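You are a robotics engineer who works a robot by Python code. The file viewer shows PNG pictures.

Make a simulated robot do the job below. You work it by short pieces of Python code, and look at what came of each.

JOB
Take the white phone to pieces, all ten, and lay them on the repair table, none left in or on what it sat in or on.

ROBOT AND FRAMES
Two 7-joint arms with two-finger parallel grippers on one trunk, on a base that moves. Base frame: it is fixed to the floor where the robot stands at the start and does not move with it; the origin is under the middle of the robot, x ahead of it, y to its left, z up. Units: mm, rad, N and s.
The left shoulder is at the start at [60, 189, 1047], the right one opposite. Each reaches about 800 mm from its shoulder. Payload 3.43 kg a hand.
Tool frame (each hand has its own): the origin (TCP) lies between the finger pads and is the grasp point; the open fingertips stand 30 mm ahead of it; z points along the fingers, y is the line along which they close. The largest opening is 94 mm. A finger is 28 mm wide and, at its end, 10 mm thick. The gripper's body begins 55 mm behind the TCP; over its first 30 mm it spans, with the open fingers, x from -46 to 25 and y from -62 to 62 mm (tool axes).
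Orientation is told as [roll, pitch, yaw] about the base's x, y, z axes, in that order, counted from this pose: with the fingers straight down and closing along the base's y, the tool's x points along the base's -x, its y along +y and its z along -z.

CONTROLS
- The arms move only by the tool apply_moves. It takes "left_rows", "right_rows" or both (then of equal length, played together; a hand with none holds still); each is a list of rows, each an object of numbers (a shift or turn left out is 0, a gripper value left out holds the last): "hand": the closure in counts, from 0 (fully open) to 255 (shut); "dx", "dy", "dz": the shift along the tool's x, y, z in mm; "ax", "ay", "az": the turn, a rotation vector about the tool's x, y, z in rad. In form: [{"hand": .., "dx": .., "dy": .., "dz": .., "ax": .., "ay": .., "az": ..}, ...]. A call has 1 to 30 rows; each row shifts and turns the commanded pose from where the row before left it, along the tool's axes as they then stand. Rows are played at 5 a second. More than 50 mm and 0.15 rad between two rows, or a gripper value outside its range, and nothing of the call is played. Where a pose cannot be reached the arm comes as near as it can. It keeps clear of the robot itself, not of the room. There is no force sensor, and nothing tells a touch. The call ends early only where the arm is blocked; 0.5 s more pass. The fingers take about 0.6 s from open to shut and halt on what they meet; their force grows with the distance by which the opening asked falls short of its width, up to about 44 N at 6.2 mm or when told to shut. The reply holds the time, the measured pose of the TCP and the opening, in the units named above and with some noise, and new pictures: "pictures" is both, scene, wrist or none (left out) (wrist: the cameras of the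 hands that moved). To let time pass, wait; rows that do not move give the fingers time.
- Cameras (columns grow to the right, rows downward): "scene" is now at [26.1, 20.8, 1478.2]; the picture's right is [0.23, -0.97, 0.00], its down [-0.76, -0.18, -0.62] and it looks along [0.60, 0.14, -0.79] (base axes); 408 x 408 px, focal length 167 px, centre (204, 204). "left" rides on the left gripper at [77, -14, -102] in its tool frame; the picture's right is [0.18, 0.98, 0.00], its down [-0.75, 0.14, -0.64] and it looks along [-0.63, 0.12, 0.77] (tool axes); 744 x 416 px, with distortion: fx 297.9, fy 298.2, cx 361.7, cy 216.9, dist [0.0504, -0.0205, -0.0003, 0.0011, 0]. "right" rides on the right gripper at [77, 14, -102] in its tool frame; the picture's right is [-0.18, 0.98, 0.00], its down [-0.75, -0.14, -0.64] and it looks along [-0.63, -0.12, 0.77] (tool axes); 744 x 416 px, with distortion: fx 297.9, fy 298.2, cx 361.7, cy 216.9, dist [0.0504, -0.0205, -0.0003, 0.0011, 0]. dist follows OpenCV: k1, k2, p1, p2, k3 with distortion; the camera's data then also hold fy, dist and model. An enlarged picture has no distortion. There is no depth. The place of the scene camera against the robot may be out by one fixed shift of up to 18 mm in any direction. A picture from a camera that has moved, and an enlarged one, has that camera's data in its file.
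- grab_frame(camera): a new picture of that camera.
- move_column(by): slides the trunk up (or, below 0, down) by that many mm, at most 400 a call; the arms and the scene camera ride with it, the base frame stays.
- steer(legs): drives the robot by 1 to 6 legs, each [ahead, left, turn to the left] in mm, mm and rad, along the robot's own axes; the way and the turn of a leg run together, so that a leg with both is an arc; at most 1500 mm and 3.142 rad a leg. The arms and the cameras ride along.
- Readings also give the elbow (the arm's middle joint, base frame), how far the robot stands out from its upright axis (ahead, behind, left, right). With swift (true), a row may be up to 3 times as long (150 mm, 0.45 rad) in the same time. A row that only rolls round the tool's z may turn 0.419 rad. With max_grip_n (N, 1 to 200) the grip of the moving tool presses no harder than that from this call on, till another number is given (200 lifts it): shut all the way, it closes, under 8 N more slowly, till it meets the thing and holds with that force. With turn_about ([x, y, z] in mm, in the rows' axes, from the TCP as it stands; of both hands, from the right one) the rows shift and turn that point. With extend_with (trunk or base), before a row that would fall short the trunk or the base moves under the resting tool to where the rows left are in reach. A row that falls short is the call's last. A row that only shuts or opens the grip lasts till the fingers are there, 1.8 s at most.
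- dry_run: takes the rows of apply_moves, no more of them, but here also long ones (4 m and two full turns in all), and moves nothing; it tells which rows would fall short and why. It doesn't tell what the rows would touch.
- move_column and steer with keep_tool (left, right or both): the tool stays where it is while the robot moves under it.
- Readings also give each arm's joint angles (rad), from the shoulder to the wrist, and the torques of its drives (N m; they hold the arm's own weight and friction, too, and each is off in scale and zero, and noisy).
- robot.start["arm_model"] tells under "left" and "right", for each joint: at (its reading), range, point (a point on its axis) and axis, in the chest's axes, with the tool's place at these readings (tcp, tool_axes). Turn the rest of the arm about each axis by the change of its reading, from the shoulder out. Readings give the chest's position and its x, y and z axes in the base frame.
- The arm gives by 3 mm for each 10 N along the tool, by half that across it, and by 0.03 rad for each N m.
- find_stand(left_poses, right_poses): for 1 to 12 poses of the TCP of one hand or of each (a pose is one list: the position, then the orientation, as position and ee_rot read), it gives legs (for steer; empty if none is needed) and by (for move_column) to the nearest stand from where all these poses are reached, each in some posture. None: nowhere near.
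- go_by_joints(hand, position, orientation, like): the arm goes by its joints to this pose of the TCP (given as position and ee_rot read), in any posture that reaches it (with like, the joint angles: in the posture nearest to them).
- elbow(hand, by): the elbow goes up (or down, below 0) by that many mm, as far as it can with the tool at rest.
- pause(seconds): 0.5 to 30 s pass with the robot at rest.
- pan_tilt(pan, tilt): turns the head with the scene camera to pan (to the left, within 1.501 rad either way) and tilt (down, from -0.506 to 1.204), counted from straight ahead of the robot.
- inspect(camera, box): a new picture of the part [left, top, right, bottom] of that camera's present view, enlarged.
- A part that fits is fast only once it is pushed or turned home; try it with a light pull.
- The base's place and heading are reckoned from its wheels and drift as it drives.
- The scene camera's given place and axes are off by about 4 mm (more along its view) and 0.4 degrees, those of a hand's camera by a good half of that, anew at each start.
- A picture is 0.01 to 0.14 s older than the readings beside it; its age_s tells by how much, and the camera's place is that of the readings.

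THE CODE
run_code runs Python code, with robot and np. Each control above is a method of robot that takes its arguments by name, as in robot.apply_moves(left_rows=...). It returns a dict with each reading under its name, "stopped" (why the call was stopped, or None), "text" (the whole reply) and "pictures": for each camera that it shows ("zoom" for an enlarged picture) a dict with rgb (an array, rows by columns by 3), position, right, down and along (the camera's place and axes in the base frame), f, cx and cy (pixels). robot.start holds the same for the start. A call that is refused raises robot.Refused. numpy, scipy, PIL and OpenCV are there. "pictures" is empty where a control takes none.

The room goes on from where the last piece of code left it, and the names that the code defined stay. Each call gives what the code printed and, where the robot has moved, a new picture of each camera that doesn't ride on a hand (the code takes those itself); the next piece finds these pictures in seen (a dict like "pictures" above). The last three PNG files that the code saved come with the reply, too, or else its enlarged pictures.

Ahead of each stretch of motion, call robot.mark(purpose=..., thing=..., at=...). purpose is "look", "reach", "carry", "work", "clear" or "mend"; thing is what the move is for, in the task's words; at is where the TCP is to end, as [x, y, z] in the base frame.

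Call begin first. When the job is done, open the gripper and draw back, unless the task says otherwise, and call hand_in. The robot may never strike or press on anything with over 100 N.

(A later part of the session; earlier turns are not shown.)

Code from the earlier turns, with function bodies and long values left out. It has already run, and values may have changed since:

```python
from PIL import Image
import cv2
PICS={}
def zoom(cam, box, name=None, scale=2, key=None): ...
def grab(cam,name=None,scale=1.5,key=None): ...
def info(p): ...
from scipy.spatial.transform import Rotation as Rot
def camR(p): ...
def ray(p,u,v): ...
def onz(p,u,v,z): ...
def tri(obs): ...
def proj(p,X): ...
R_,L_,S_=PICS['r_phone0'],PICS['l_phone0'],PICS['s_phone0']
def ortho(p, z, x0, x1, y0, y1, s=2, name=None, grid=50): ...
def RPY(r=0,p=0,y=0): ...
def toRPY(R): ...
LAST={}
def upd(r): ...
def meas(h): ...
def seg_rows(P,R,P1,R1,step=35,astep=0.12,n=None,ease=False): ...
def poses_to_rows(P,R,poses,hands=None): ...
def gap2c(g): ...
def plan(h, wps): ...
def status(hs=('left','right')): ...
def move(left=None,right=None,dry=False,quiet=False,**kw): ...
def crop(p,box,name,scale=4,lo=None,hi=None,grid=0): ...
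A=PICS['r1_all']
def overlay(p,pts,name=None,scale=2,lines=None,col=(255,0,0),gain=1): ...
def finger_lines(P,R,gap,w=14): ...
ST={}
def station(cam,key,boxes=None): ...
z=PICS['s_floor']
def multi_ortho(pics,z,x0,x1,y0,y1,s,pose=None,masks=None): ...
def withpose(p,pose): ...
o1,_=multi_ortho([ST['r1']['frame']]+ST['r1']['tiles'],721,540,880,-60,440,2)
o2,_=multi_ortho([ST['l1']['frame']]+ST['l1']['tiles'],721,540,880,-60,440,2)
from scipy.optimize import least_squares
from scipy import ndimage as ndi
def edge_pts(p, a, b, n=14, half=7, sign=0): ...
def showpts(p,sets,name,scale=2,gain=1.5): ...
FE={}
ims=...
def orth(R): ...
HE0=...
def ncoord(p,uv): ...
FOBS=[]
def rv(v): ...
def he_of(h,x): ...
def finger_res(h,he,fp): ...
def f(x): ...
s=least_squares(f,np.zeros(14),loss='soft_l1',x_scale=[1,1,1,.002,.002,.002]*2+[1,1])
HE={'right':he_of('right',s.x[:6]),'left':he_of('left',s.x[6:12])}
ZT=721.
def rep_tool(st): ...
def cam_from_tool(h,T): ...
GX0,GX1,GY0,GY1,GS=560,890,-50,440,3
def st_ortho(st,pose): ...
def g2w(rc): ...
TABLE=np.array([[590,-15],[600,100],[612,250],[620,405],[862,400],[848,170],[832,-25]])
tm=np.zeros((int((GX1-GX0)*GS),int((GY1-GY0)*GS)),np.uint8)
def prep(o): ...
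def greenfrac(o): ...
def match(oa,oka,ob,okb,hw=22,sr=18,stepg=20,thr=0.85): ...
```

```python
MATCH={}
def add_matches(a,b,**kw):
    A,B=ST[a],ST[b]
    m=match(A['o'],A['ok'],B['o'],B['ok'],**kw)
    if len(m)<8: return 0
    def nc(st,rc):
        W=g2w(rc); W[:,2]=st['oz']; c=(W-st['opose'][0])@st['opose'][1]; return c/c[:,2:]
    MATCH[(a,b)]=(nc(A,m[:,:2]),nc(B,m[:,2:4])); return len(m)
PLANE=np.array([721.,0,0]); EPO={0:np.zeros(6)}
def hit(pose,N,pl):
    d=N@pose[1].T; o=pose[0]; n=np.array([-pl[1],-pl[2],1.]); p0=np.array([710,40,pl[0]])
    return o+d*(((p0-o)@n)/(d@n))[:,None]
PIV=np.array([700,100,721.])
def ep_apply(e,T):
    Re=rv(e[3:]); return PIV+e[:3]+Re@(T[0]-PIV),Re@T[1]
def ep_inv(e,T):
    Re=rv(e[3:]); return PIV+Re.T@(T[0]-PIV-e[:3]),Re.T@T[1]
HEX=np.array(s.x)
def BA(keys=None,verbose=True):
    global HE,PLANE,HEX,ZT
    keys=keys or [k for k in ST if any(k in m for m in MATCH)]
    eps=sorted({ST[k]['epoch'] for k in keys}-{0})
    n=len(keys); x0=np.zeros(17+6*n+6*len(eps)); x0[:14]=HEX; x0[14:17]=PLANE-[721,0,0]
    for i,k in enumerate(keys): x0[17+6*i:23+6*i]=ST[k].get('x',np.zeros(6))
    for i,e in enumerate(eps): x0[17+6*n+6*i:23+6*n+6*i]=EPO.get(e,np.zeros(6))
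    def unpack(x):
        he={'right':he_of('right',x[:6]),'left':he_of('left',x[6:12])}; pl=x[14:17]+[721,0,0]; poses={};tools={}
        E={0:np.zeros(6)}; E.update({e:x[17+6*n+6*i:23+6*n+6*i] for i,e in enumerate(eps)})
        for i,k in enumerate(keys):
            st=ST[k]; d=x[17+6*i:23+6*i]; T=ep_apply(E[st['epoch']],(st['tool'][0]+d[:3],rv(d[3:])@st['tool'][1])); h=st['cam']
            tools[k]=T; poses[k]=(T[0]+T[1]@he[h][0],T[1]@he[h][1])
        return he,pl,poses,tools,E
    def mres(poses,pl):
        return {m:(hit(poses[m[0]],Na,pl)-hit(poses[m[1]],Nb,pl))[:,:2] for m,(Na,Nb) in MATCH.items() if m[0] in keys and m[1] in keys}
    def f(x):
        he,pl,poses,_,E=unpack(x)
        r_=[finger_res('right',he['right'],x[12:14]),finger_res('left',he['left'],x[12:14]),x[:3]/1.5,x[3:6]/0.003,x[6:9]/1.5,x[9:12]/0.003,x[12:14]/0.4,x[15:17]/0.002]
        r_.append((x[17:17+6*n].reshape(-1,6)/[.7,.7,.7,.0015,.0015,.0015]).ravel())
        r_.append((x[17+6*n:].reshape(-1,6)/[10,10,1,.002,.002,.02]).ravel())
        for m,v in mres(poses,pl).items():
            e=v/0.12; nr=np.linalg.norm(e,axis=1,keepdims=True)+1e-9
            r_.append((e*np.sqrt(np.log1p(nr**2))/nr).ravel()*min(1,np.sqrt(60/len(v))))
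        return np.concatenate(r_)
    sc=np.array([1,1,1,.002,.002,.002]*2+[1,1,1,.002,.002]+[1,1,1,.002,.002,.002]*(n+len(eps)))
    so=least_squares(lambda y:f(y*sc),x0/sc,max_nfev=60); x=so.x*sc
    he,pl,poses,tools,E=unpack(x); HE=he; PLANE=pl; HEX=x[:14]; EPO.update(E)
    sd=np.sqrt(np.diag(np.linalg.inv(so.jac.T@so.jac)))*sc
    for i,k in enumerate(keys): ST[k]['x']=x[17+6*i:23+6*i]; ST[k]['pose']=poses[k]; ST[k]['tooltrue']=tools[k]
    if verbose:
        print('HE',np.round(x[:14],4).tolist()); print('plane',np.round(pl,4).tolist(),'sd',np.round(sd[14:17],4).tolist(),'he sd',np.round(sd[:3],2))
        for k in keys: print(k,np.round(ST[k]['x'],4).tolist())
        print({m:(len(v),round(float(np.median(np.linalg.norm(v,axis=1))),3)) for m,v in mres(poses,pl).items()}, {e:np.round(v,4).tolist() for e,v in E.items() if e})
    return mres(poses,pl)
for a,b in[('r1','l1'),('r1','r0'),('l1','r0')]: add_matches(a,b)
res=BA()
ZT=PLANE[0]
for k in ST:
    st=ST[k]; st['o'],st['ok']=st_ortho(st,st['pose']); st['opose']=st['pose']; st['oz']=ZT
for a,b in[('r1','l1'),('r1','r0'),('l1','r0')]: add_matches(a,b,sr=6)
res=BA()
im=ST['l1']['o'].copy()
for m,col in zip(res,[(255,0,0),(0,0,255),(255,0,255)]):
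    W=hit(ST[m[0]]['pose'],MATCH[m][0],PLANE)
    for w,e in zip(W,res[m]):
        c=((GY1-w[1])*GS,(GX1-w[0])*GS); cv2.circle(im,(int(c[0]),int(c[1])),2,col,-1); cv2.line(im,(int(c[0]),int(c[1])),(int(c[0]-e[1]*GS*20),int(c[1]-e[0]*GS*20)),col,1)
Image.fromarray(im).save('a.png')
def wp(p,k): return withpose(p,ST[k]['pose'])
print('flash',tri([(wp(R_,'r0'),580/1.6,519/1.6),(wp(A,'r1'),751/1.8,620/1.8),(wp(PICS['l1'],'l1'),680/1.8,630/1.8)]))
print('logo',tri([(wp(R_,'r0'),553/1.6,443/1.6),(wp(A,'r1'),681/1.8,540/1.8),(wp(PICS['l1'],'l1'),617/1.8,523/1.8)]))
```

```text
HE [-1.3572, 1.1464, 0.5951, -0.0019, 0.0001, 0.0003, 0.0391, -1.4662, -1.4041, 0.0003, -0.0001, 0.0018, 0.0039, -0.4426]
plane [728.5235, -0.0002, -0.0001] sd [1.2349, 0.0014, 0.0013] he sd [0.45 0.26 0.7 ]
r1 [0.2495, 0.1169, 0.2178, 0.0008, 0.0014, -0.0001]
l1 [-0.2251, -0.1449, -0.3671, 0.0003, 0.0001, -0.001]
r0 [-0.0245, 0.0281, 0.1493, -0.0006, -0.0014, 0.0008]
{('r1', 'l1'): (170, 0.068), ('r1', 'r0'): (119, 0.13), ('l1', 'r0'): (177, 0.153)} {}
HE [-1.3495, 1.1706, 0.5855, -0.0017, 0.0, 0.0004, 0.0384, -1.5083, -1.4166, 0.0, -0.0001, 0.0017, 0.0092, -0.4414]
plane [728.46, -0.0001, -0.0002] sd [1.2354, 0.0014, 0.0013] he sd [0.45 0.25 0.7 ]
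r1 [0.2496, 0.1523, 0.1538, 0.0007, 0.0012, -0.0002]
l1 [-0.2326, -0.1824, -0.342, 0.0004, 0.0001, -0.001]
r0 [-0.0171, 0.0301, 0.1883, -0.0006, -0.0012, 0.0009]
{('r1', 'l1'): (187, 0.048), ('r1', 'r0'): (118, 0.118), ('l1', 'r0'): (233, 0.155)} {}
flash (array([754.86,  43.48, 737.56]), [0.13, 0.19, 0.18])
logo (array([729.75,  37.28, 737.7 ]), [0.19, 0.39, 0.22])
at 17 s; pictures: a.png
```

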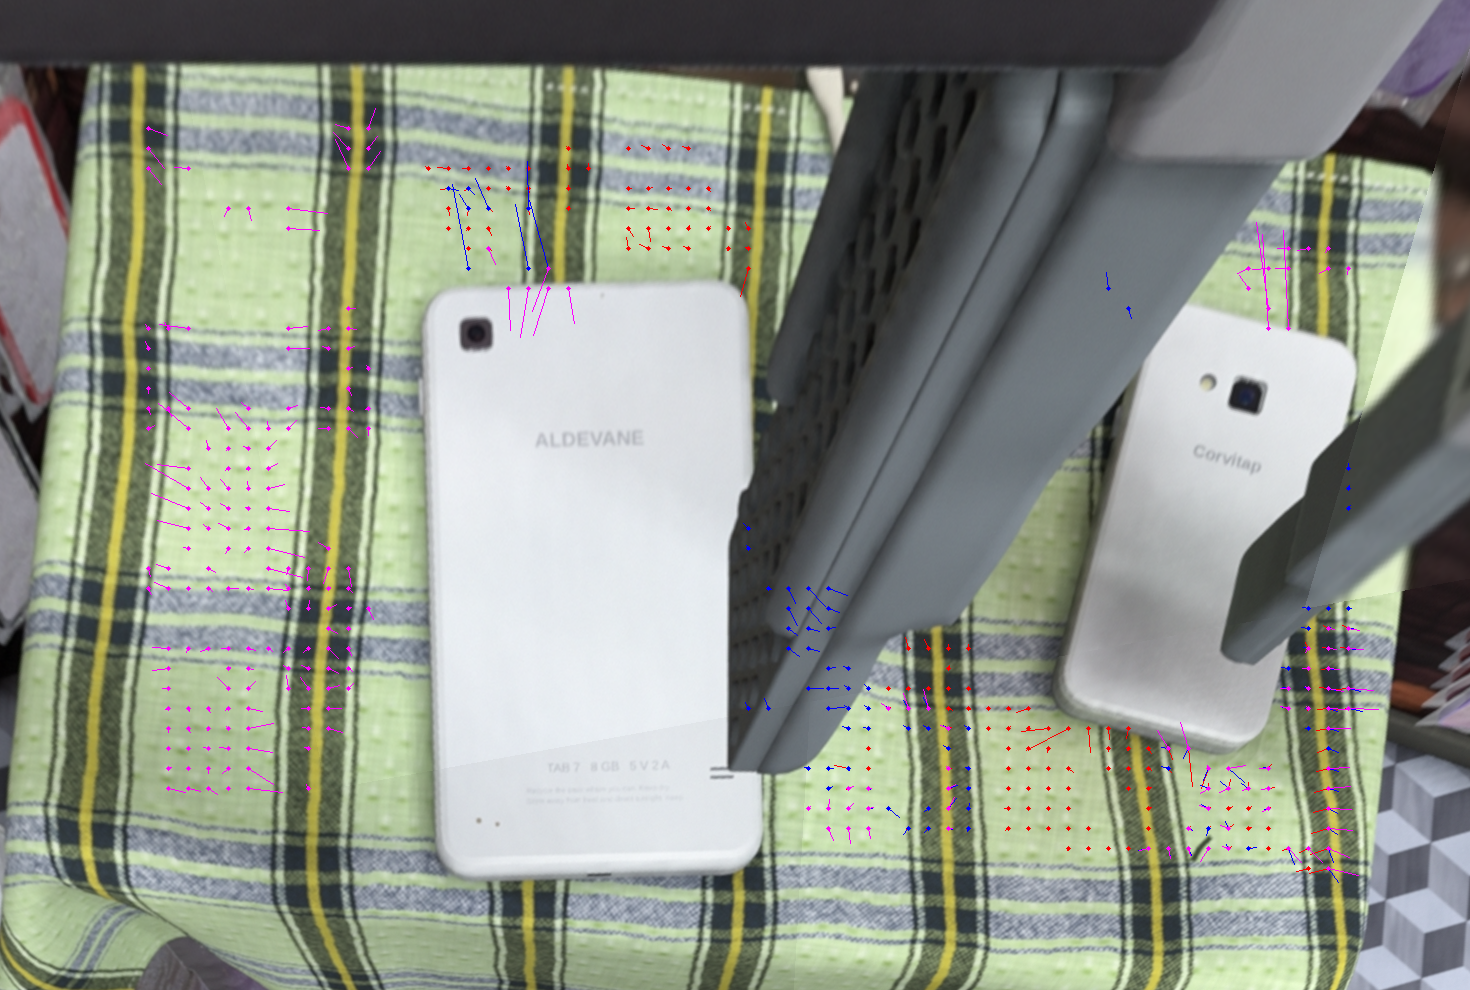

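```python
def cmp(pa,pb):
    # resample pa into pb's pixel grid (continuous convention), then find the shift in pb px
    h,w=pb['rgb'].shape[:2]
    U,V=np.meshgrid(np.arange(w)+.5,np.arange(h)+.5)
    N=np.stack([(U-pb['cx'])/pb['f'],(V-pb['cy'])/pb['f'],np.ones_like(U)],-1)
    uv=proj(pa,pa['position']+100*N@camR(pa).T).astype(np.float32)
    im=cv2.remap(pa['rgb'],uv[...,0]-.5,uv[...,1]-.5,cv2.INTER_CUBIC)
    k=pb['f']/pa['f']
    a=im.astype(np.float32).mean(2)[20:-20,20:-20]; b=cv2.GaussianBlur(pb['rgb'].astype(np.float32).mean(2),(0,0),0.6*k)[20:-20,20:-20]
    M=np.eye(2,3,dtype=np.float32); cc,M=cv2.findTransformECC(a,b,M,cv2.MOTION_TRANSLATION,(3,100,1e-6),None,1)
    return round(k,2),np.round(M[:,2],2),np.round(M[:,2]/k,2),round(cc,3)
for key in('r1','l1'):
    for t in ST[key]['tiles']: print(key,cmp(ST[key]['frame'],t))
print(cmp(ST['r1']['frame'],PICS['r1_near']), cmp(ST['r1']['tiles'][1],zoom('right',[330,30,454,100])))
```

```text
r1 (3.04, array([-0.09, -0.08], dtype=float32), array([-0.03, -0.03], dtype=float32), 0.992)
r1 (3.03, array([-0.18, -0.04], dtype=float32), array([-0.06, -0.01], dtype=float32), 0.987)
r1 (3.04, array([-0.08, -0.06], dtype=float32), array([-0.03, -0.02], dtype=float32), 0.99)
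r1 (3.01, array([-0.17, -0.24], dtype=float32), array([-0.06, -0.08], dtype=float32), 0.993)
r1 (3.01, array([-0.22, -0.18], dtype=float32), array([-0.07, -0.06], dtype=float32), 0.994)
l1 (3.04, array([ 0.02, -0.06], dtype=float32), array([ 0.01, -0.02], dtype=float32), 0.993)
l1 (3.03, array([-0.2 , -0.02], dtype=float32), array([-0.07, -0.01], dtype=float32), 0.992)
l1 (3.04, array([-0.43, -0.17], dtype=float32), array([-0.14, -0.06], dtype=float32), 0.998)
l1 (3.01, array([-0.02, -0.38], dtype=float32), array([-0.01, -0.13], dtype=float32), 0.992)
l1 (3.01, array([-0.24, -0.3 ], dtype=float32), array([-0.08, -0.1 ], dtype=float32), 0.993)
(6.0, array([-0.63, -0.59], dtype=float32), array([-0.1, -0.1], dtype=float32), 0.975) (2.0, array([-0.09, -0.22], dtype=float32), array([-0.04, -0.11], dtype=float32), 0.997)
at 17 s; pictures: 062_zoom.png
```

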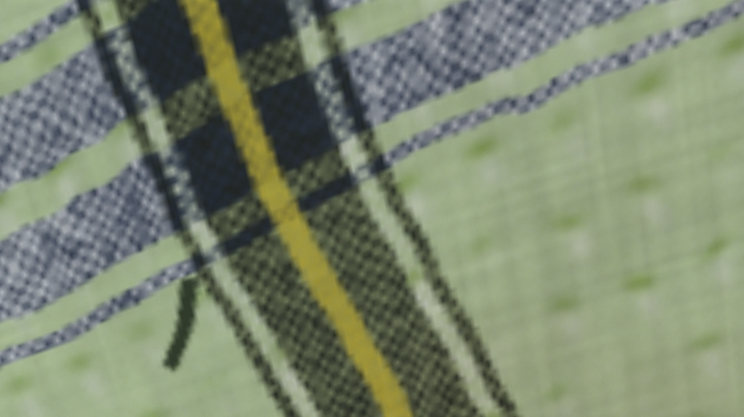

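```python
def local_ortho(pics,pose,C,yaw,z,a0,a1,b0,b1,s=6,name=None,grid=10,lo=None,hi=None,ret=False):
    # local axes: a along heading yaw (up in picture), b to its left (left in picture)
    ea=np.array([np.cos(yaw),np.sin(yaw),0]); eb=np.array([-np.sin(yaw),np.cos(yaw),0])
    As=a1-(np.arange(int((a1-a0)*s))+.5)/s; Bs=b1-(np.arange(int((b1-b0)*s))+.5)/s
    A_,B_=np.meshgrid(As,Bs,indexing='ij'); W=np.array([C[0],C[1],z])+A_[...,None]*ea+B_[...,None]*eb
    out=np.zeros(A_.shape+(3,),np.uint8)
    for p in pics:
        q=withpose(p,pose) if pose is not None else p
        c=(W-q['position'])@camR(q); uv=proj(q,W).astype(np.float32); h,w=p['rgb'].shape[:2]
        m=(c[...,2]>1)&(uv[...,0]>1)&(uv[...,0]<w-1)&(uv[...,1]>1)&(uv[...,1]<h-1)&(np.abs(c[...,0]/c[...,2])<1.4)&(np.abs(c[...,1]/c[...,2])<1.4)
        im=cv2.remap(p['rgb'],uv[...,0]-.5,uv[...,1]-.5,cv2.INTER_CUBIC); out[m]=im[m]
    raw=out.copy()
    if lo is not None: out=(np.clip((out.astype(float)-lo)/(hi-lo),0,1)*255).astype(np.uint8)
    if grid:
        for a in np.arange(np.ceil(a0/grid)*grid,a1,grid):
            r_=int(round((a1-a)*s-.5)); cv2.line(out,(0,r_),(10,r_),(255,0,0),1); cv2.putText(out,str(int(a)),(12,r_+4),0,0.4,(255,0,0),1)
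            for b in np.arange(np.ceil(b0/grid)*grid,b1,grid):
                c=int(round((b1-b)*s-.5)); cv2.drawMarker(out,(c,r_),(255,0,0),cv2.MARKER_CROSS,5,1)
        for b in np.arange(np.ceil(b0/grid)*grid,b1,grid):
            c=int(round((b1-b)*s-.5)); cv2.line(out,(c,0),(c,10),(255,0,0),1); cv2.putText(out,str(int(b)),(c-10,22),0,0.4,(255,0,0),1)
    if name: Image.fromarray(out).save(name+'.png')
    return raw if ret else out
PC=np.array([712.,40.]); PY=-0.235
def spics(k): return [ST[k]['frame']]+ST[k]['tiles']
o=local_ortho(spics('r1'),ST['r1']['pose'],PC,PY,736.5,-80,80,-45,45,6,'a')
raw=local_ortho(spics('r1'),ST['r1']['pose'],PC,PY,736.5,-80,80,-45,45,6,ret=True)
q=dict(rgb=raw)
def toab(pts,a1,b1,s): return np.stack([a1-pts[:,1]/s,b1-pts[:,0]/s],-1)
for b in(34,-34):
    e=toab(edge_pts(q,((45-b)*6,(80-50)*6),((45-b)*6,(80+50)*6),20,half=18),80,45,6); print(np.polyfit(e[:,0],e[:,1],1).round(4).tolist(),e[:,1])
e=toab(edge_pts(q,((45-20)*6,(80-68)*6),((45+20)*6,(80-68)*6),8,half=25),80,45,6); print(e[:,0])
```

```text
[-0.0149, 36.1593] [35.15 35.49 35.54 35.63 35.72 35.88 35.97 36.16 35.98 36.46 36.34 36.16 36.27 36.48 36.53 36.44 36.56 36.61 36.9  36.91]
[-0.0079, -32.9099] [-33.53 -33.52 -33.39 -33.35 -33.18 -33.18 -32.85 -32.87 -32.77 -32.64 -32.61 -32.51 -32.4  -32.29 -33.04 -32.14 -32.18 -36.01 -31.89 -31.85]
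[71.48 71.46 71.46 71.54 71.66 71.62 71.68 65.46]
at 17 s; pictures: a.png
```

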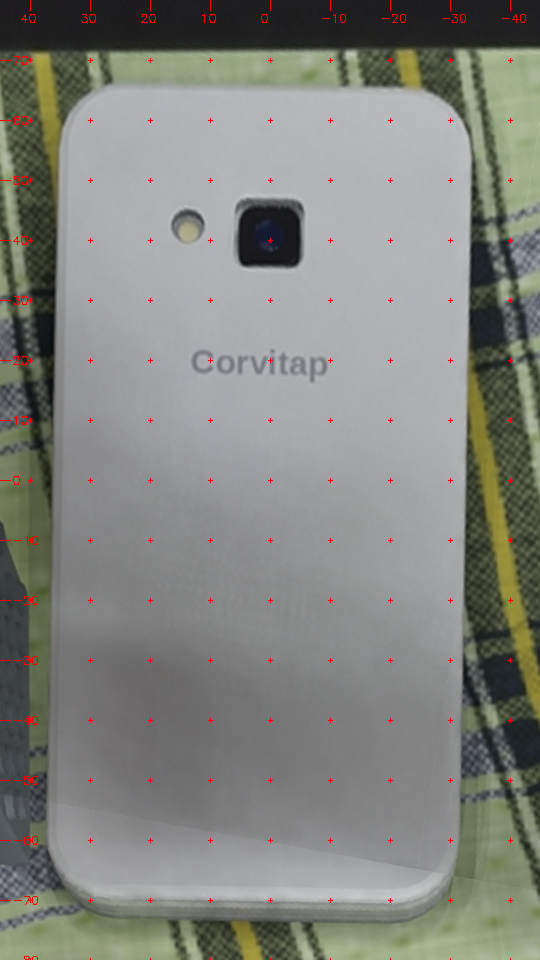

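```python
PC=np.array([710.4,41.9]); PY=-0.251
robot.mark(purpose="reach", thing="white phone's back cover", at=[710,42,765])
r=robot.steer(legs=[[70,85,0]],keep_tool='right'); upd(r); print(r['text'])
CMD={h:meas(h) for h in('left','right')}
```

```text
clock: 19.7
left_position: [598.9, 390.1, 1006.1]
left_ee_rot: [-0.003, 0.001, -0.005]
left_finger_gap: 93.7
left_joint angles: [0.216, 0.016, 0.244, 1.972, 0.0, 0.911, -0.216]
left_joint torques: [0.19, -5.04, -5.41, -4.29, 0.03, -0.05, 0.05]
left_elbow: [371.2, 341.2, 1349.9]
right_position: [620.3, 34.4, 849.1]
right_ee_rot: [-0.001, -0.003, -0.232]
right_finger_gap: 94.0
right_joint angles: [-0.269, 0.333, 0.463, 1.899, -0.007, 0.443, 0.501]
right_joint torques: [-0.2, -9.86, -8.01, -3.06, -0.11, 0.09, 0.04]
right_elbow: [474.7, -4.8, 1283.1]
trunk travel left (down, up): [-619.0, 371.0]
robot x, y, heading: [235.0, 132.7, -0.004]
stands out: [437.0, 258.0, 318.0, 269.0]
chest position: [235.6, 135.6, 1048.1]
chest axes: [[1.0, -0.005, -0.0013], [0.005, 1.0, -0.0009], [0.0013, 0.0009, 1.0]]
head pan, tilt: [0.049, 0.949]
at 20 s; pictures: scene
```

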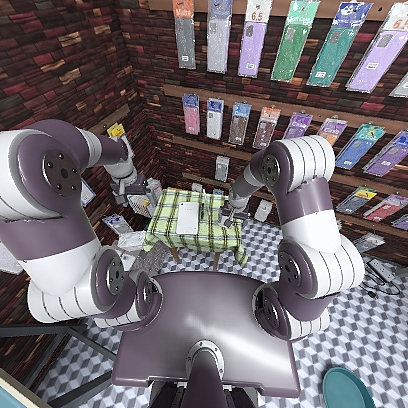

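```python
EPOCH=1; EPO[1]=np.zeros(6)
def reg(cam,key,with_keys=None,boxes=None,ba=True,verbose=False,sr=24):
    global ZT
    st=station(cam,key,boxes); st['epoch']=EPOCH; st['tool']=rep_tool(st)
    T0=st['tool']; T1=st['tcp']; st['tool']=((T0[0]+T1[0])/2,T0[1])
    st['pose']=cam_from_tool(cam,ep_apply(EPO[EPOCH],st['tool'])); ZT=PLANE[0]
    st['o'],st['ok']=st_ortho(st,st['pose']); st['opose']=st['pose']; st['oz']=ZT
    ks=with_keys or [k for k in ST if k!=key and k!='r0' and 'tooltrue' in ST[k]]
    print(key,{k:add_matches(key,k,sr=sr) for k in ks})
    if ba:
        BA(verbose=False); ZT=PLANE[0]
        st['o'],st['ok']=st_ortho(st,st['pose']); st['opose']=st['pose']; st['oz']=ZT
        for k in ks: add_matches(key,k,sr=9)
        BA(verbose=verbose)
    return st
for m in [m for m in MATCH if 'r0' in m]:
    pass
reg('right','r2'); reg('left','l2',verbose=True)
def m2b(P,R=None):
    T=ep_inv(EPO[EPOCH],(np.array(P,float),R if R is not None else np.eye(3))); return T if R is not None else T[0]
Pt,Rt=m2b([PC[0],PC[1],738+30+12],RPY(0,0,PY)); print(Pt,toRPY(Rt))
r=move(right=[dict(p=Pt+[-12,2,22],R=Rt,step=40),dict(p=Pt)])
reg('right','r3',verbose=True)
grab('right','a');
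```

```text
r2 {'r1': 374, 'l1': 196}
l2 {'r1': 103, 'l1': 402, 'r2': 104}
HE [-1.2029, 1.1859, 0.5275, -0.0017, -0.0006, 0.0004, 0.0622, -1.4512, -1.5666, 0.0005, 0.0003, 0.0017, 0.0477, -0.4286]
plane [728.2987, 0.0002, -0.0001] sd [1.121, 0.0014, 0.0012] he sd [0.44 0.23 0.69]
r1 [0.3583, 0.0739, 0.1484, 0.0006, 0.0016, -0.0003]
l1 [-0.2705, 0.0548, -0.373, 0.0005, -0.0006, -0.0009]
r0 [-0.0829, -0.1279, 0.3804, -0.0008, -0.0008, 0.0009]
r2 [-0.3531, 0.517, -0.3489, 0.0002, -0.001, 0.0001]
l2 [0.348, -0.5179, 0.193, -0.0005, 0.0008, 0.0004]
{('r1', 'l1'): (187, 0.048), ('r1', 'r0'): (118, 0.116), ('l1', 'r0'): (233, 0.157), ('r2', 'r1'): (381, 0.019), ('r2', 'l1'): (190, 0.05), ('l2', 'r1'): (96, 0.025), ('l2', 'l1'): (384, 0.043), ('l2', 'r2'): (97, 0.025)} {1: [-1.0142, -0.1551, -0.3178, 0.0009, 0.0001, -0.0001]}
[711.42  42.11 780.37] [-0.   -0.   -0.25]
right pos [711.4  41.1 779.5] rpy [-0.005, -0.003, -0.248] gap 94.0 err [-0.02 -1.01 -0.87] rerr [-0.005, -0.002, 0.003] tq [-0.19, -14.39, -8.6, -2.96, -0.05, -0.06, 0.03]
clock 21.3
r3 {'r1': 68, 'l1': 63, 'r2': 71, 'l2': 21}
HE [-1.213, 1.1923, 0.4683, -0.0017, -0.0003, 0.0003, 0.0439, -1.4224, -1.6405, 0.0006, 0.0006, 0.0019, 0.0618, -0.422]
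plane [728.4168, 0.0003, -0.0007] sd [1.0618, 0.0013, 0.0011] he sd [0.43 0.21 0.69]
r1 [0.331, 0.0258, 0.1611, 0.0007, 0.0018, -0.0003]
l1 [-0.2278, 0.0405, -0.2971, 0.0006, -0.0005, -0.0008]
r0 [-0.0991, -0.0668, 0.272, -0.0009, -0.0011, 0.0008]
r2 [-0.61, 0.2531, -0.3909, 0.0004, -0.0009, -0.0004]
l2 [0.3578, -0.637, 0.1712, -0.0005, 0.0008, -0.0001]
r3 [0.2482, 0.3841, 0.0839, -0.0003, 0.0002, 0.0008]
{('r1', 'l1'): (187, 0.059), ('r1', 'r0'): (118, 0.118), ('l1', 'r0'): (233, 0.159), ('r2', 'r1'): (381, 0.018), ('r2', 'l1'): (190, 0.06), ('l2', 'r1'): (96, 0.026), ('l2', 'l1'): (384, 0.044), ('l2', 'r2'): (97, 0.028), ('r3', 'r1'): (70, 0.074), ('r3', 'l1'): (67, 0.093), ('r3', 'r2'): (71, 0.08), ('r3', 'l2'): (18, 0.05)} {1: [-0.8398, 0.0936, -0.2772, 0.0008, 0.0002, 0.0004]}
at 21 s; pictures: scene, a.png
```

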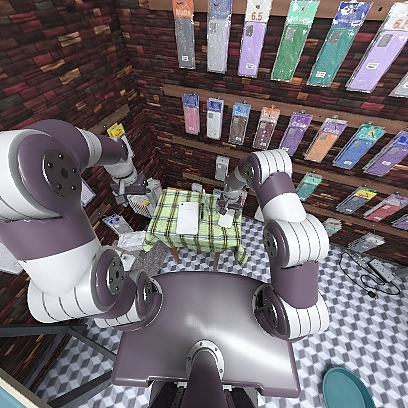

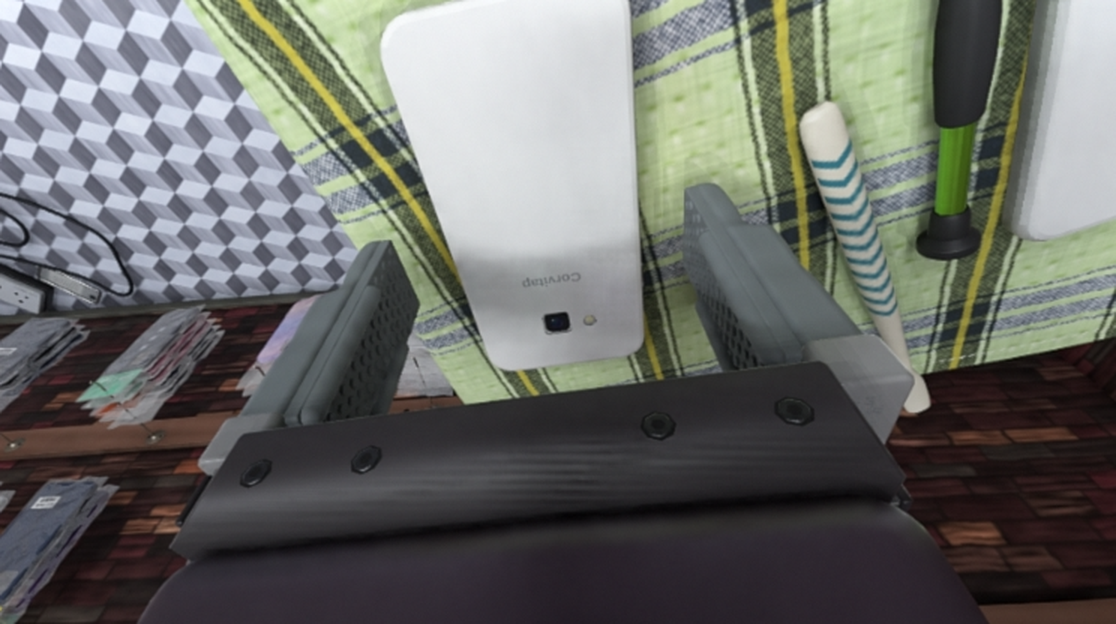

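```python
def toloc(X,C=None,yaw=None):
    C=PC if C is None else C; yaw=PY if yaw is None else yaw
    X=np.asarray(X,float); d=X[...,:2]-C[:2]; c,s_=np.cos(yaw),np.sin(yaw)
    return np.stack([d[...,0]*c+d[...,1]*s_,-d[...,0]*s_+d[...,1]*c,X[...,2]-PLANE[0]],-1)
def fromloc(L,C=None,yaw=None):
    C=PC if C is None else C; yaw=PY if yaw is None else yaw
    L=np.asarray(L,float); c,s_=np.cos(yaw),np.sin(yaw)
    return np.stack([C[0]+L[...,0]*c-L[...,1]*s_,C[1]+L[...,0]*s_+L[...,1]*c,L[...,2]+PLANE[0]],-1)
def zscan(ka,kb,a0,a1,b0,b1,zs,s=6,pa=None,pb=None):
    out=[]
    for z in zs:
        A_=local_ortho(pa or spics(ka),ST[ka]['pose'],PC,PY,PLANE[0]+z,a0,a1,b0,b1,s,ret=True,grid=0).astype(np.float32).mean(2)
        B_=local_ortho(pb or spics(kb),ST[kb]['pose'],PC,PY,PLANE[0]+z,a0,a1,b0,b1,s,ret=True,grid=0).astype(np.float32).mean(2)
        A_=cv2.GaussianBlur(A_,(0,0),1)-cv2.GaussianBlur(A_,(0,0),8);B_=cv2.GaussianBlur(B_,(0,0),1)-cv2.GaussianBlur(B_,(0,0),8)
        out.append(np.corrcoef(A_.ravel(),B_.ravel())[0,1])
    i=int(np.argmax(out)); return round(float(zs[i]),2),round(float(out[i]),2)
for kb in('r1','l1','l2'): print(kb,zscan('r3',kb,17,27,-14,14,np.arange(7,12,0.1)))
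T=ST['r3']['tooltrue']
def tips(T,gap): return np.array([T[0]+T[1]@np.array([x,s_*gap/2,30]) for s_ in(1,-1) for x in(14,-14)])
print(toloc(tips(T,94)), toRPY(T[1]).round(4).tolist())
# near end layers
pn=wp(PICS['r1_near'],'r1')
def on_a(p,u,v,a):
    o,d=ray(p,u,v); L0=toloc(o); L1=toloc(o+d); t=(a-L0[0])/(L1[0]-L0[0]); return L0+t*(L1-L0)
Lb=toloc(onz(pn,240,146.5,PLANE[0])); print('bottom',Lb)
for v in(146.5,153,164.5,171,177): print(v,on_a(pn,240,v,Lb[0]))
print('top edge',toloc(onz(pn,240,193,PLANE[0]+9.2)))
o=local_ortho(spics('r3'),ST['r3']['pose'],PC,PY,PLANE[0]+8.3,-80,80,-55,55,6,'a')
z=zoom('left',[0,0,744,416],'b')
```

```text
r1 (9.3, 0.98)
l1 (9.7, 0.82)
l2 (9.6, 0.88)
[[-13.9   46.74  20.9 ]
 [ 14.1   46.84  21.  ]
 [-13.53 -47.26  21.24]
 [ 14.47 -47.15  21.33]] [-0.0036, -0.0033, -0.2471]
bottom [-68.23 -13.77   0.  ]
146.5 [-68.23 -13.77   0.  ]
153 [-68.23 -13.89   2.01]
164.5 [-68.23 -14.1    5.5 ]
171 [-68.23 -14.21   7.44]
177 [-68.23 -14.31   9.21]
top edge [-66.15 -14.55   9.2 ]
at 21 s; pictures: a.png, b.png
```

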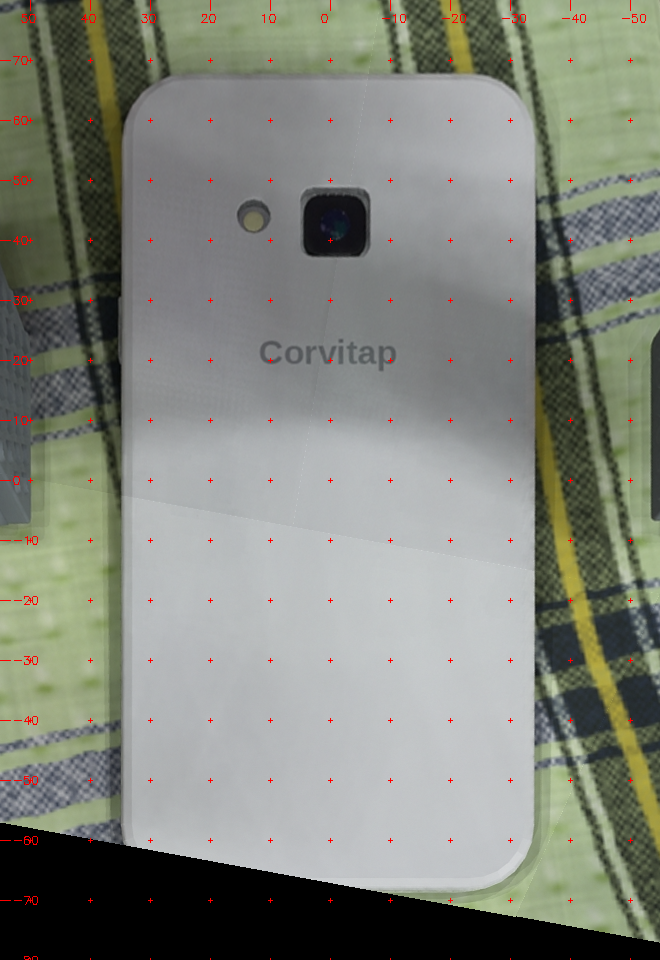

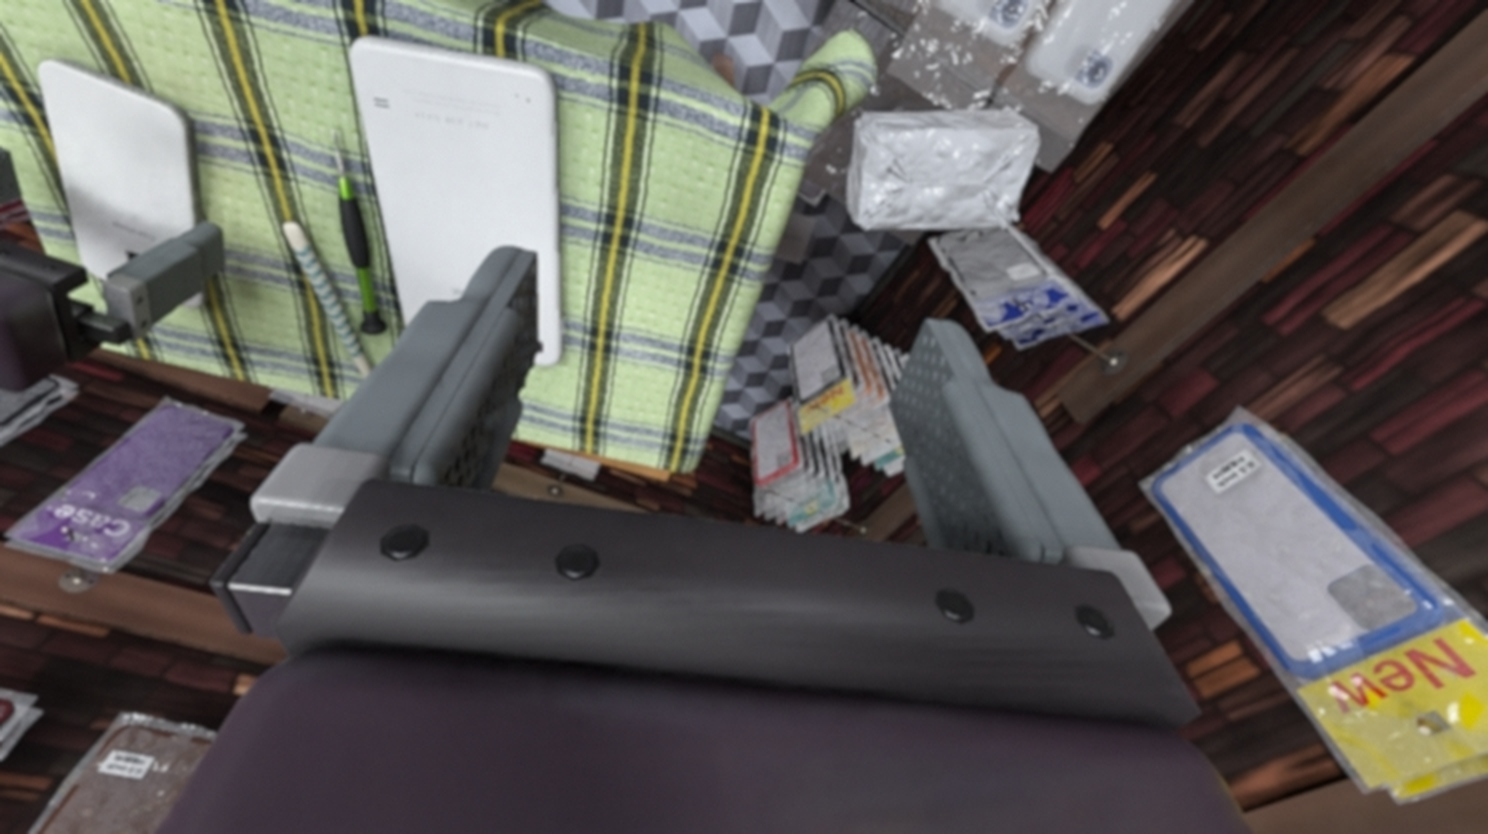

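```python
def corr(h,key,Ltarget,Rtarget):
    # commanded pose that brings the true tool pose (station key) to the target given in the map frame
    T=ST[key]['tooltrue']; Pc,Rc=ST[key]['cmd']; Re=rv(EPO[EPOCH][3:])
    return Pc+Re.T@(np.array(Ltarget,float)-T[0]), (Re.T@Rtarget@T[1].T@Re)@Rc
Pt,Rt=corr('right','r3',fromloc([0,0,36.6]),RPY(0,0,PY))
r=move(right=[dict(p=Pt,R=Rt,n=2,gap=77)])
reg('right','r4',with_keys=['r1','r3','l1','r2'],verbose=True)
T=ST['r4']['tooltrue']; print(toloc(tips(T,LAST['right_finger_gap'])), toRPY(T[1]).round(4).tolist())
grab('right','a'); zoom('left',[0,20,160,180],'b');
```

```text
right pos [710.7  39.7 765.8] rpy [0.004, -0.001, -0.258] gap 77.1 err [-0.56 -2.54 -0.05] rerr [0.0, -0.004, -0.003] tq [-0.12, -14.39, -8.45, -2.8, -0.03, -0.05, 0.0]
clock 22.2
r4 {'r1': 48, 'r3': 172, 'l1': 45, 'r2': 49}
HE [-1.1677, 1.2451, 0.428, -0.0014, -0.0004, 0.0004, 0.0855, -1.4161, -1.697, 0.0007, 0.0006, 0.0019, 0.0822, -0.4155]
plane [728.6293, 0.0005, -0.001] sd [1.035, 0.0013, 0.0011] he sd [0.43 0.21 0.69]
r1 [0.3109, -0.0013, 0.2315, 0.0009, 0.0018, -0.0002]
l1 [-0.1952, -0.0075, -0.3184, 0.0006, -0.0005, -0.0008]
r0 [-0.1116, 0.0081, 0.257, -0.0008, -0.0011, 0.0008]
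r2 [-0.6107, 0.1352, -0.2613, 0.0007, -0.001, -0.0002]
l2 [0.3606, -0.7779, 0.2215, -0.0006, 0.0007, -0.0001]
r3 [0.2226, 0.2681, 0.2602, -0.0, 0.0003, 0.001]
r4 [0.0234, 0.3753, -0.3907, -0.0009, -0.0, -0.0004]
{('r1', 'l1'): (187, 0.062), ('r1', 'r0'): (118, 0.118), ('l1', 'r0'): (233, 0.157), ('r2', 'r1'): (381, 0.018), ('r2', 'l1'): (190, 0.064), ('l2', 'r1'): (96, 0.028), ('l2', 'l1'): (384, 0.045), ('l2', 'r2'): (97, 0.029), ('r3', 'r1'): (70, 0.074), ('r3', 'l1'): (67, 0.088), ('r3', 'r2'): (71, 0.08), ('r3', 'l2'): (18, 0.05), ('r4', 'r1'): (43, 0.085), ('r4', 'r3'): (168, 0.109), ('r4', 'l1'): (46, 0.063), ('r4', 'r2'): (46, 0.098)} {1: [-0.8644, 0.1665, -0.3475, 0.0007, 0.0003, 0.0003]}
[[-13.64  38.1    7.03]
 [ 14.36  37.97   7.03]
 [-14.02 -39.     6.69]
 [ 13.98 -39.13   6.69]] [0.0044, 0.0001, -0.2559]
at 22 s; pictures: scene, a.png, b.png
```

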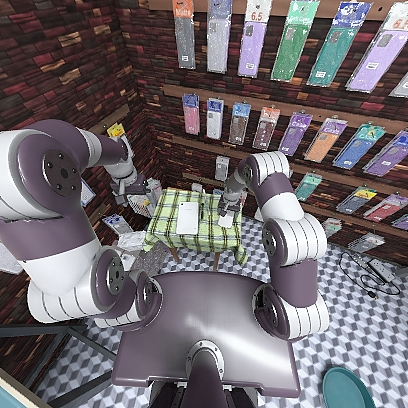

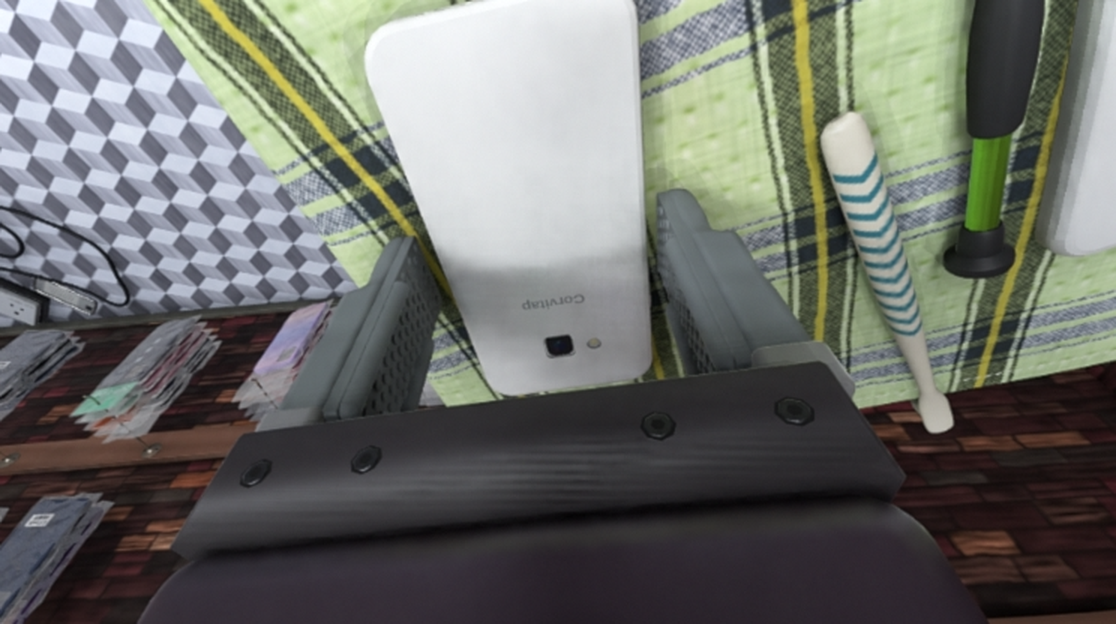

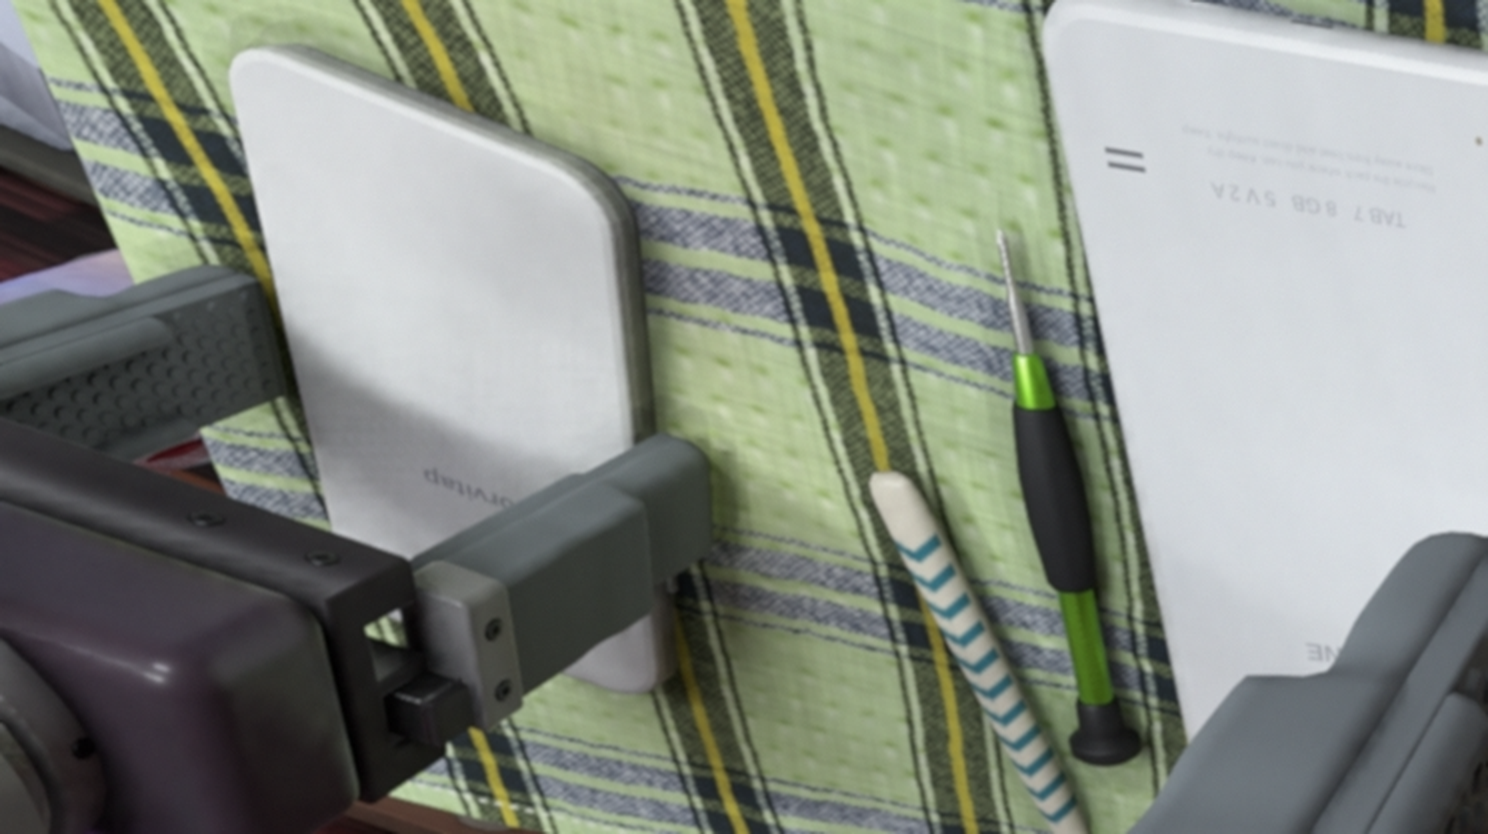

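```python
reg('left','l3',with_keys=['l2','l1','r2','r3','r4'],boxes=[[0,0,186,104],[0,100,186,204],[186,0,372,104],[372,0,558,104],[300,100,486,204]],verbose=True)
a=wp(zoom('left',[20,55,110,125]),'l3'); b=wp(zoom('right',[220,145,345,215]),'r4')
T=ST['r4']['tooltrue']; g=LAST['right_finger_gap']
overlay(a,None,'a',2,finger_lines(*T,g),gain=1.3); overlay(b,None,'b',2,finger_lines(*T,g),gain=1.6);
print(toloc(tips(T,g)))
```

```text
l3 {'l2': 553, 'l1': 338, 'r2': 98, 'r3': 25, 'r4': 28}
HE [-1.1257, 1.2815, 0.3952, -0.0012, -0.0006, 0.0005, 0.1411, -1.422, -1.7254, 0.0007, 0.0004, 0.002, 0.0987, -0.4095]
plane [728.5141, 0.0004, -0.001] sd [1.0156, 0.0013, 0.0011] he sd [0.43 0.19 0.69]
r1 [0.3608, -0.0295, 0.188, 0.0009, 0.0018, -0.0002]
l1 [-0.2194, 0.089, -0.3172, 0.0005, -0.0004, -0.0008]
r0 [-0.1379, -0.0598, 0.3281, -0.0007, -0.001, 0.0008]
r2 [-0.6389, 0.1856, -0.2466, 0.0008, -0.001, -0.0001]
l2 [0.251, -0.6328, 0.3785, -0.0004, 0.001, 0.0002]
r3 [0.2368, 0.3243, 0.2543, -0.0, 0.0003, 0.001]
r4 [0.0334, 0.4638, -0.3676, -0.0012, -0.0, -0.0005]
l3 [0.1142, -0.3406, -0.2174, -0.0001, -0.0003, -0.0005]
{('r1', 'l1'): (187, 0.058), ('r1', 'r0'): (118, 0.119), ('l1', 'r0'): (233, 0.158), ('r2', 'r1'): (381, 0.018), ('r2', 'l1'): (190, 0.062), ('l2', 'r1'): (96, 0.027), ('l2', 'l1'): (384, 0.043), ('l2', 'r2'): (97, 0.028), ('r3', 'r1'): (70, 0.073), ('r3', 'l1'): (67, 0.095), ('r3', 'r2'): (71, 0.088), ('r3', 'l2'): (18, 0.05), ('r4', 'r1'): (43, 0.085), ('r4', 'r3'): (168, 0.1), ('r4', 'l1'): (46, 0.063), ('r4', 'r2'): (46, 0.093), ('l3', 'l2'): (519, 0.035), ('l3', 'l1'): (316, 0.046), ('l3', 'r2'): (97, 0.021), ('l3', 'r3'): (24, 0.046), ('l3', 'r4'): (29, 0.053)} {1: [-0.7586, 0.0718, -0.4059, 0.0007, 0.0002, 0.0001]}
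[[-13.53  38.11   7.1 ]
 [ 14.47  37.97   7.1 ]
 [-13.92 -38.98   6.79]
 [ 14.08 -39.13   6.79]]
at 22 s; pictures: a.png, b.png
```

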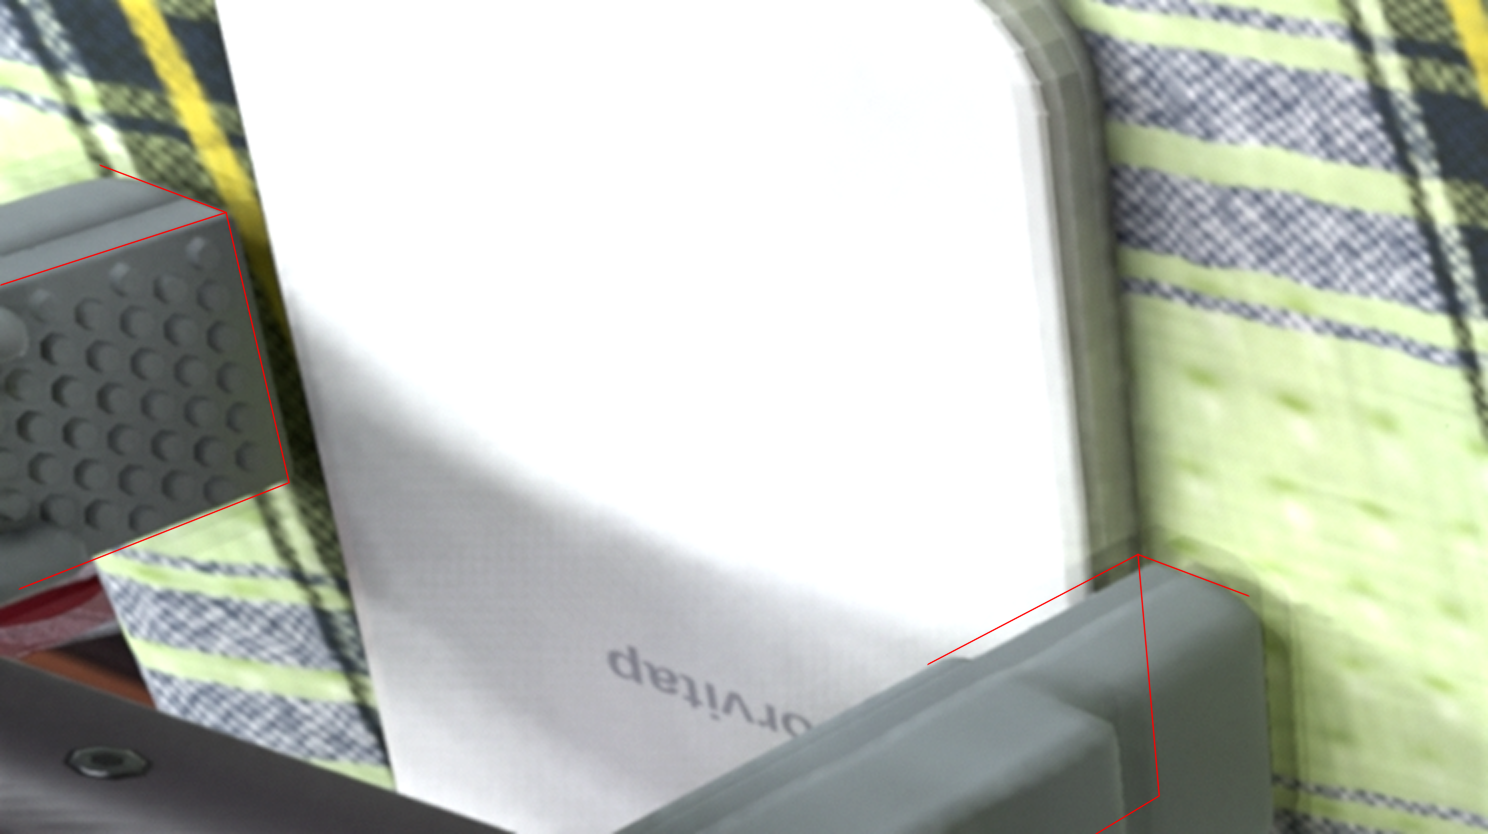

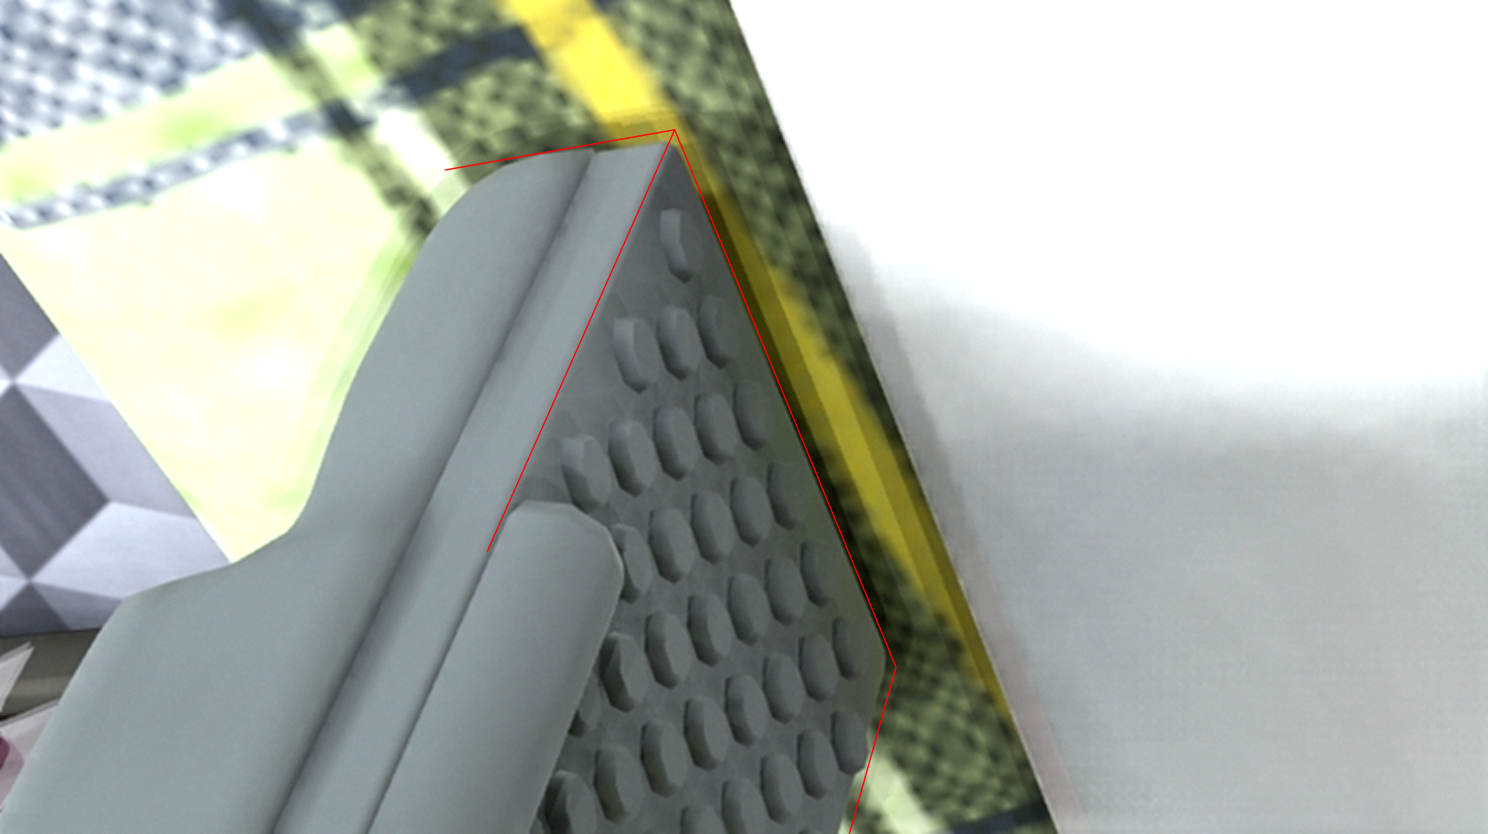

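```python
robot.mark(purpose="work", thing="white phone's back cover", at=[711,41,774])
r=move(right=[dict(n=1,gap=0)],max_grip_n=12)
r=move(right=[dict(d=[0,0,8],n=3)])
a=zoom('left',[0,20,160,180],'a'); grab('right','b');
```

```text
right pos [710.2  39.9 766.1] rpy [0.002, 0.001, -0.258] gap 68.9 err [-1.06 -2.34  0.25] rerr [-0.001, -0.002, -0.003] tq [0.19, -14.44, -8.61, -2.95, -0.01, 0.01, -0.01]
clock 23.1
right pos [709.2  41.8 772.9] rpy [0.002, 0.001, -0.258] gap 68.9 err [-2.06 -0.44 -0.95] rerr [-0.001, -0.002, -0.003] tq [-0.31, -14.28, -9.53, -3.71, -0.03, 0.05, 0.01]
clock 24.2
at 24 s; pictures: scene, a.png, b.png
```

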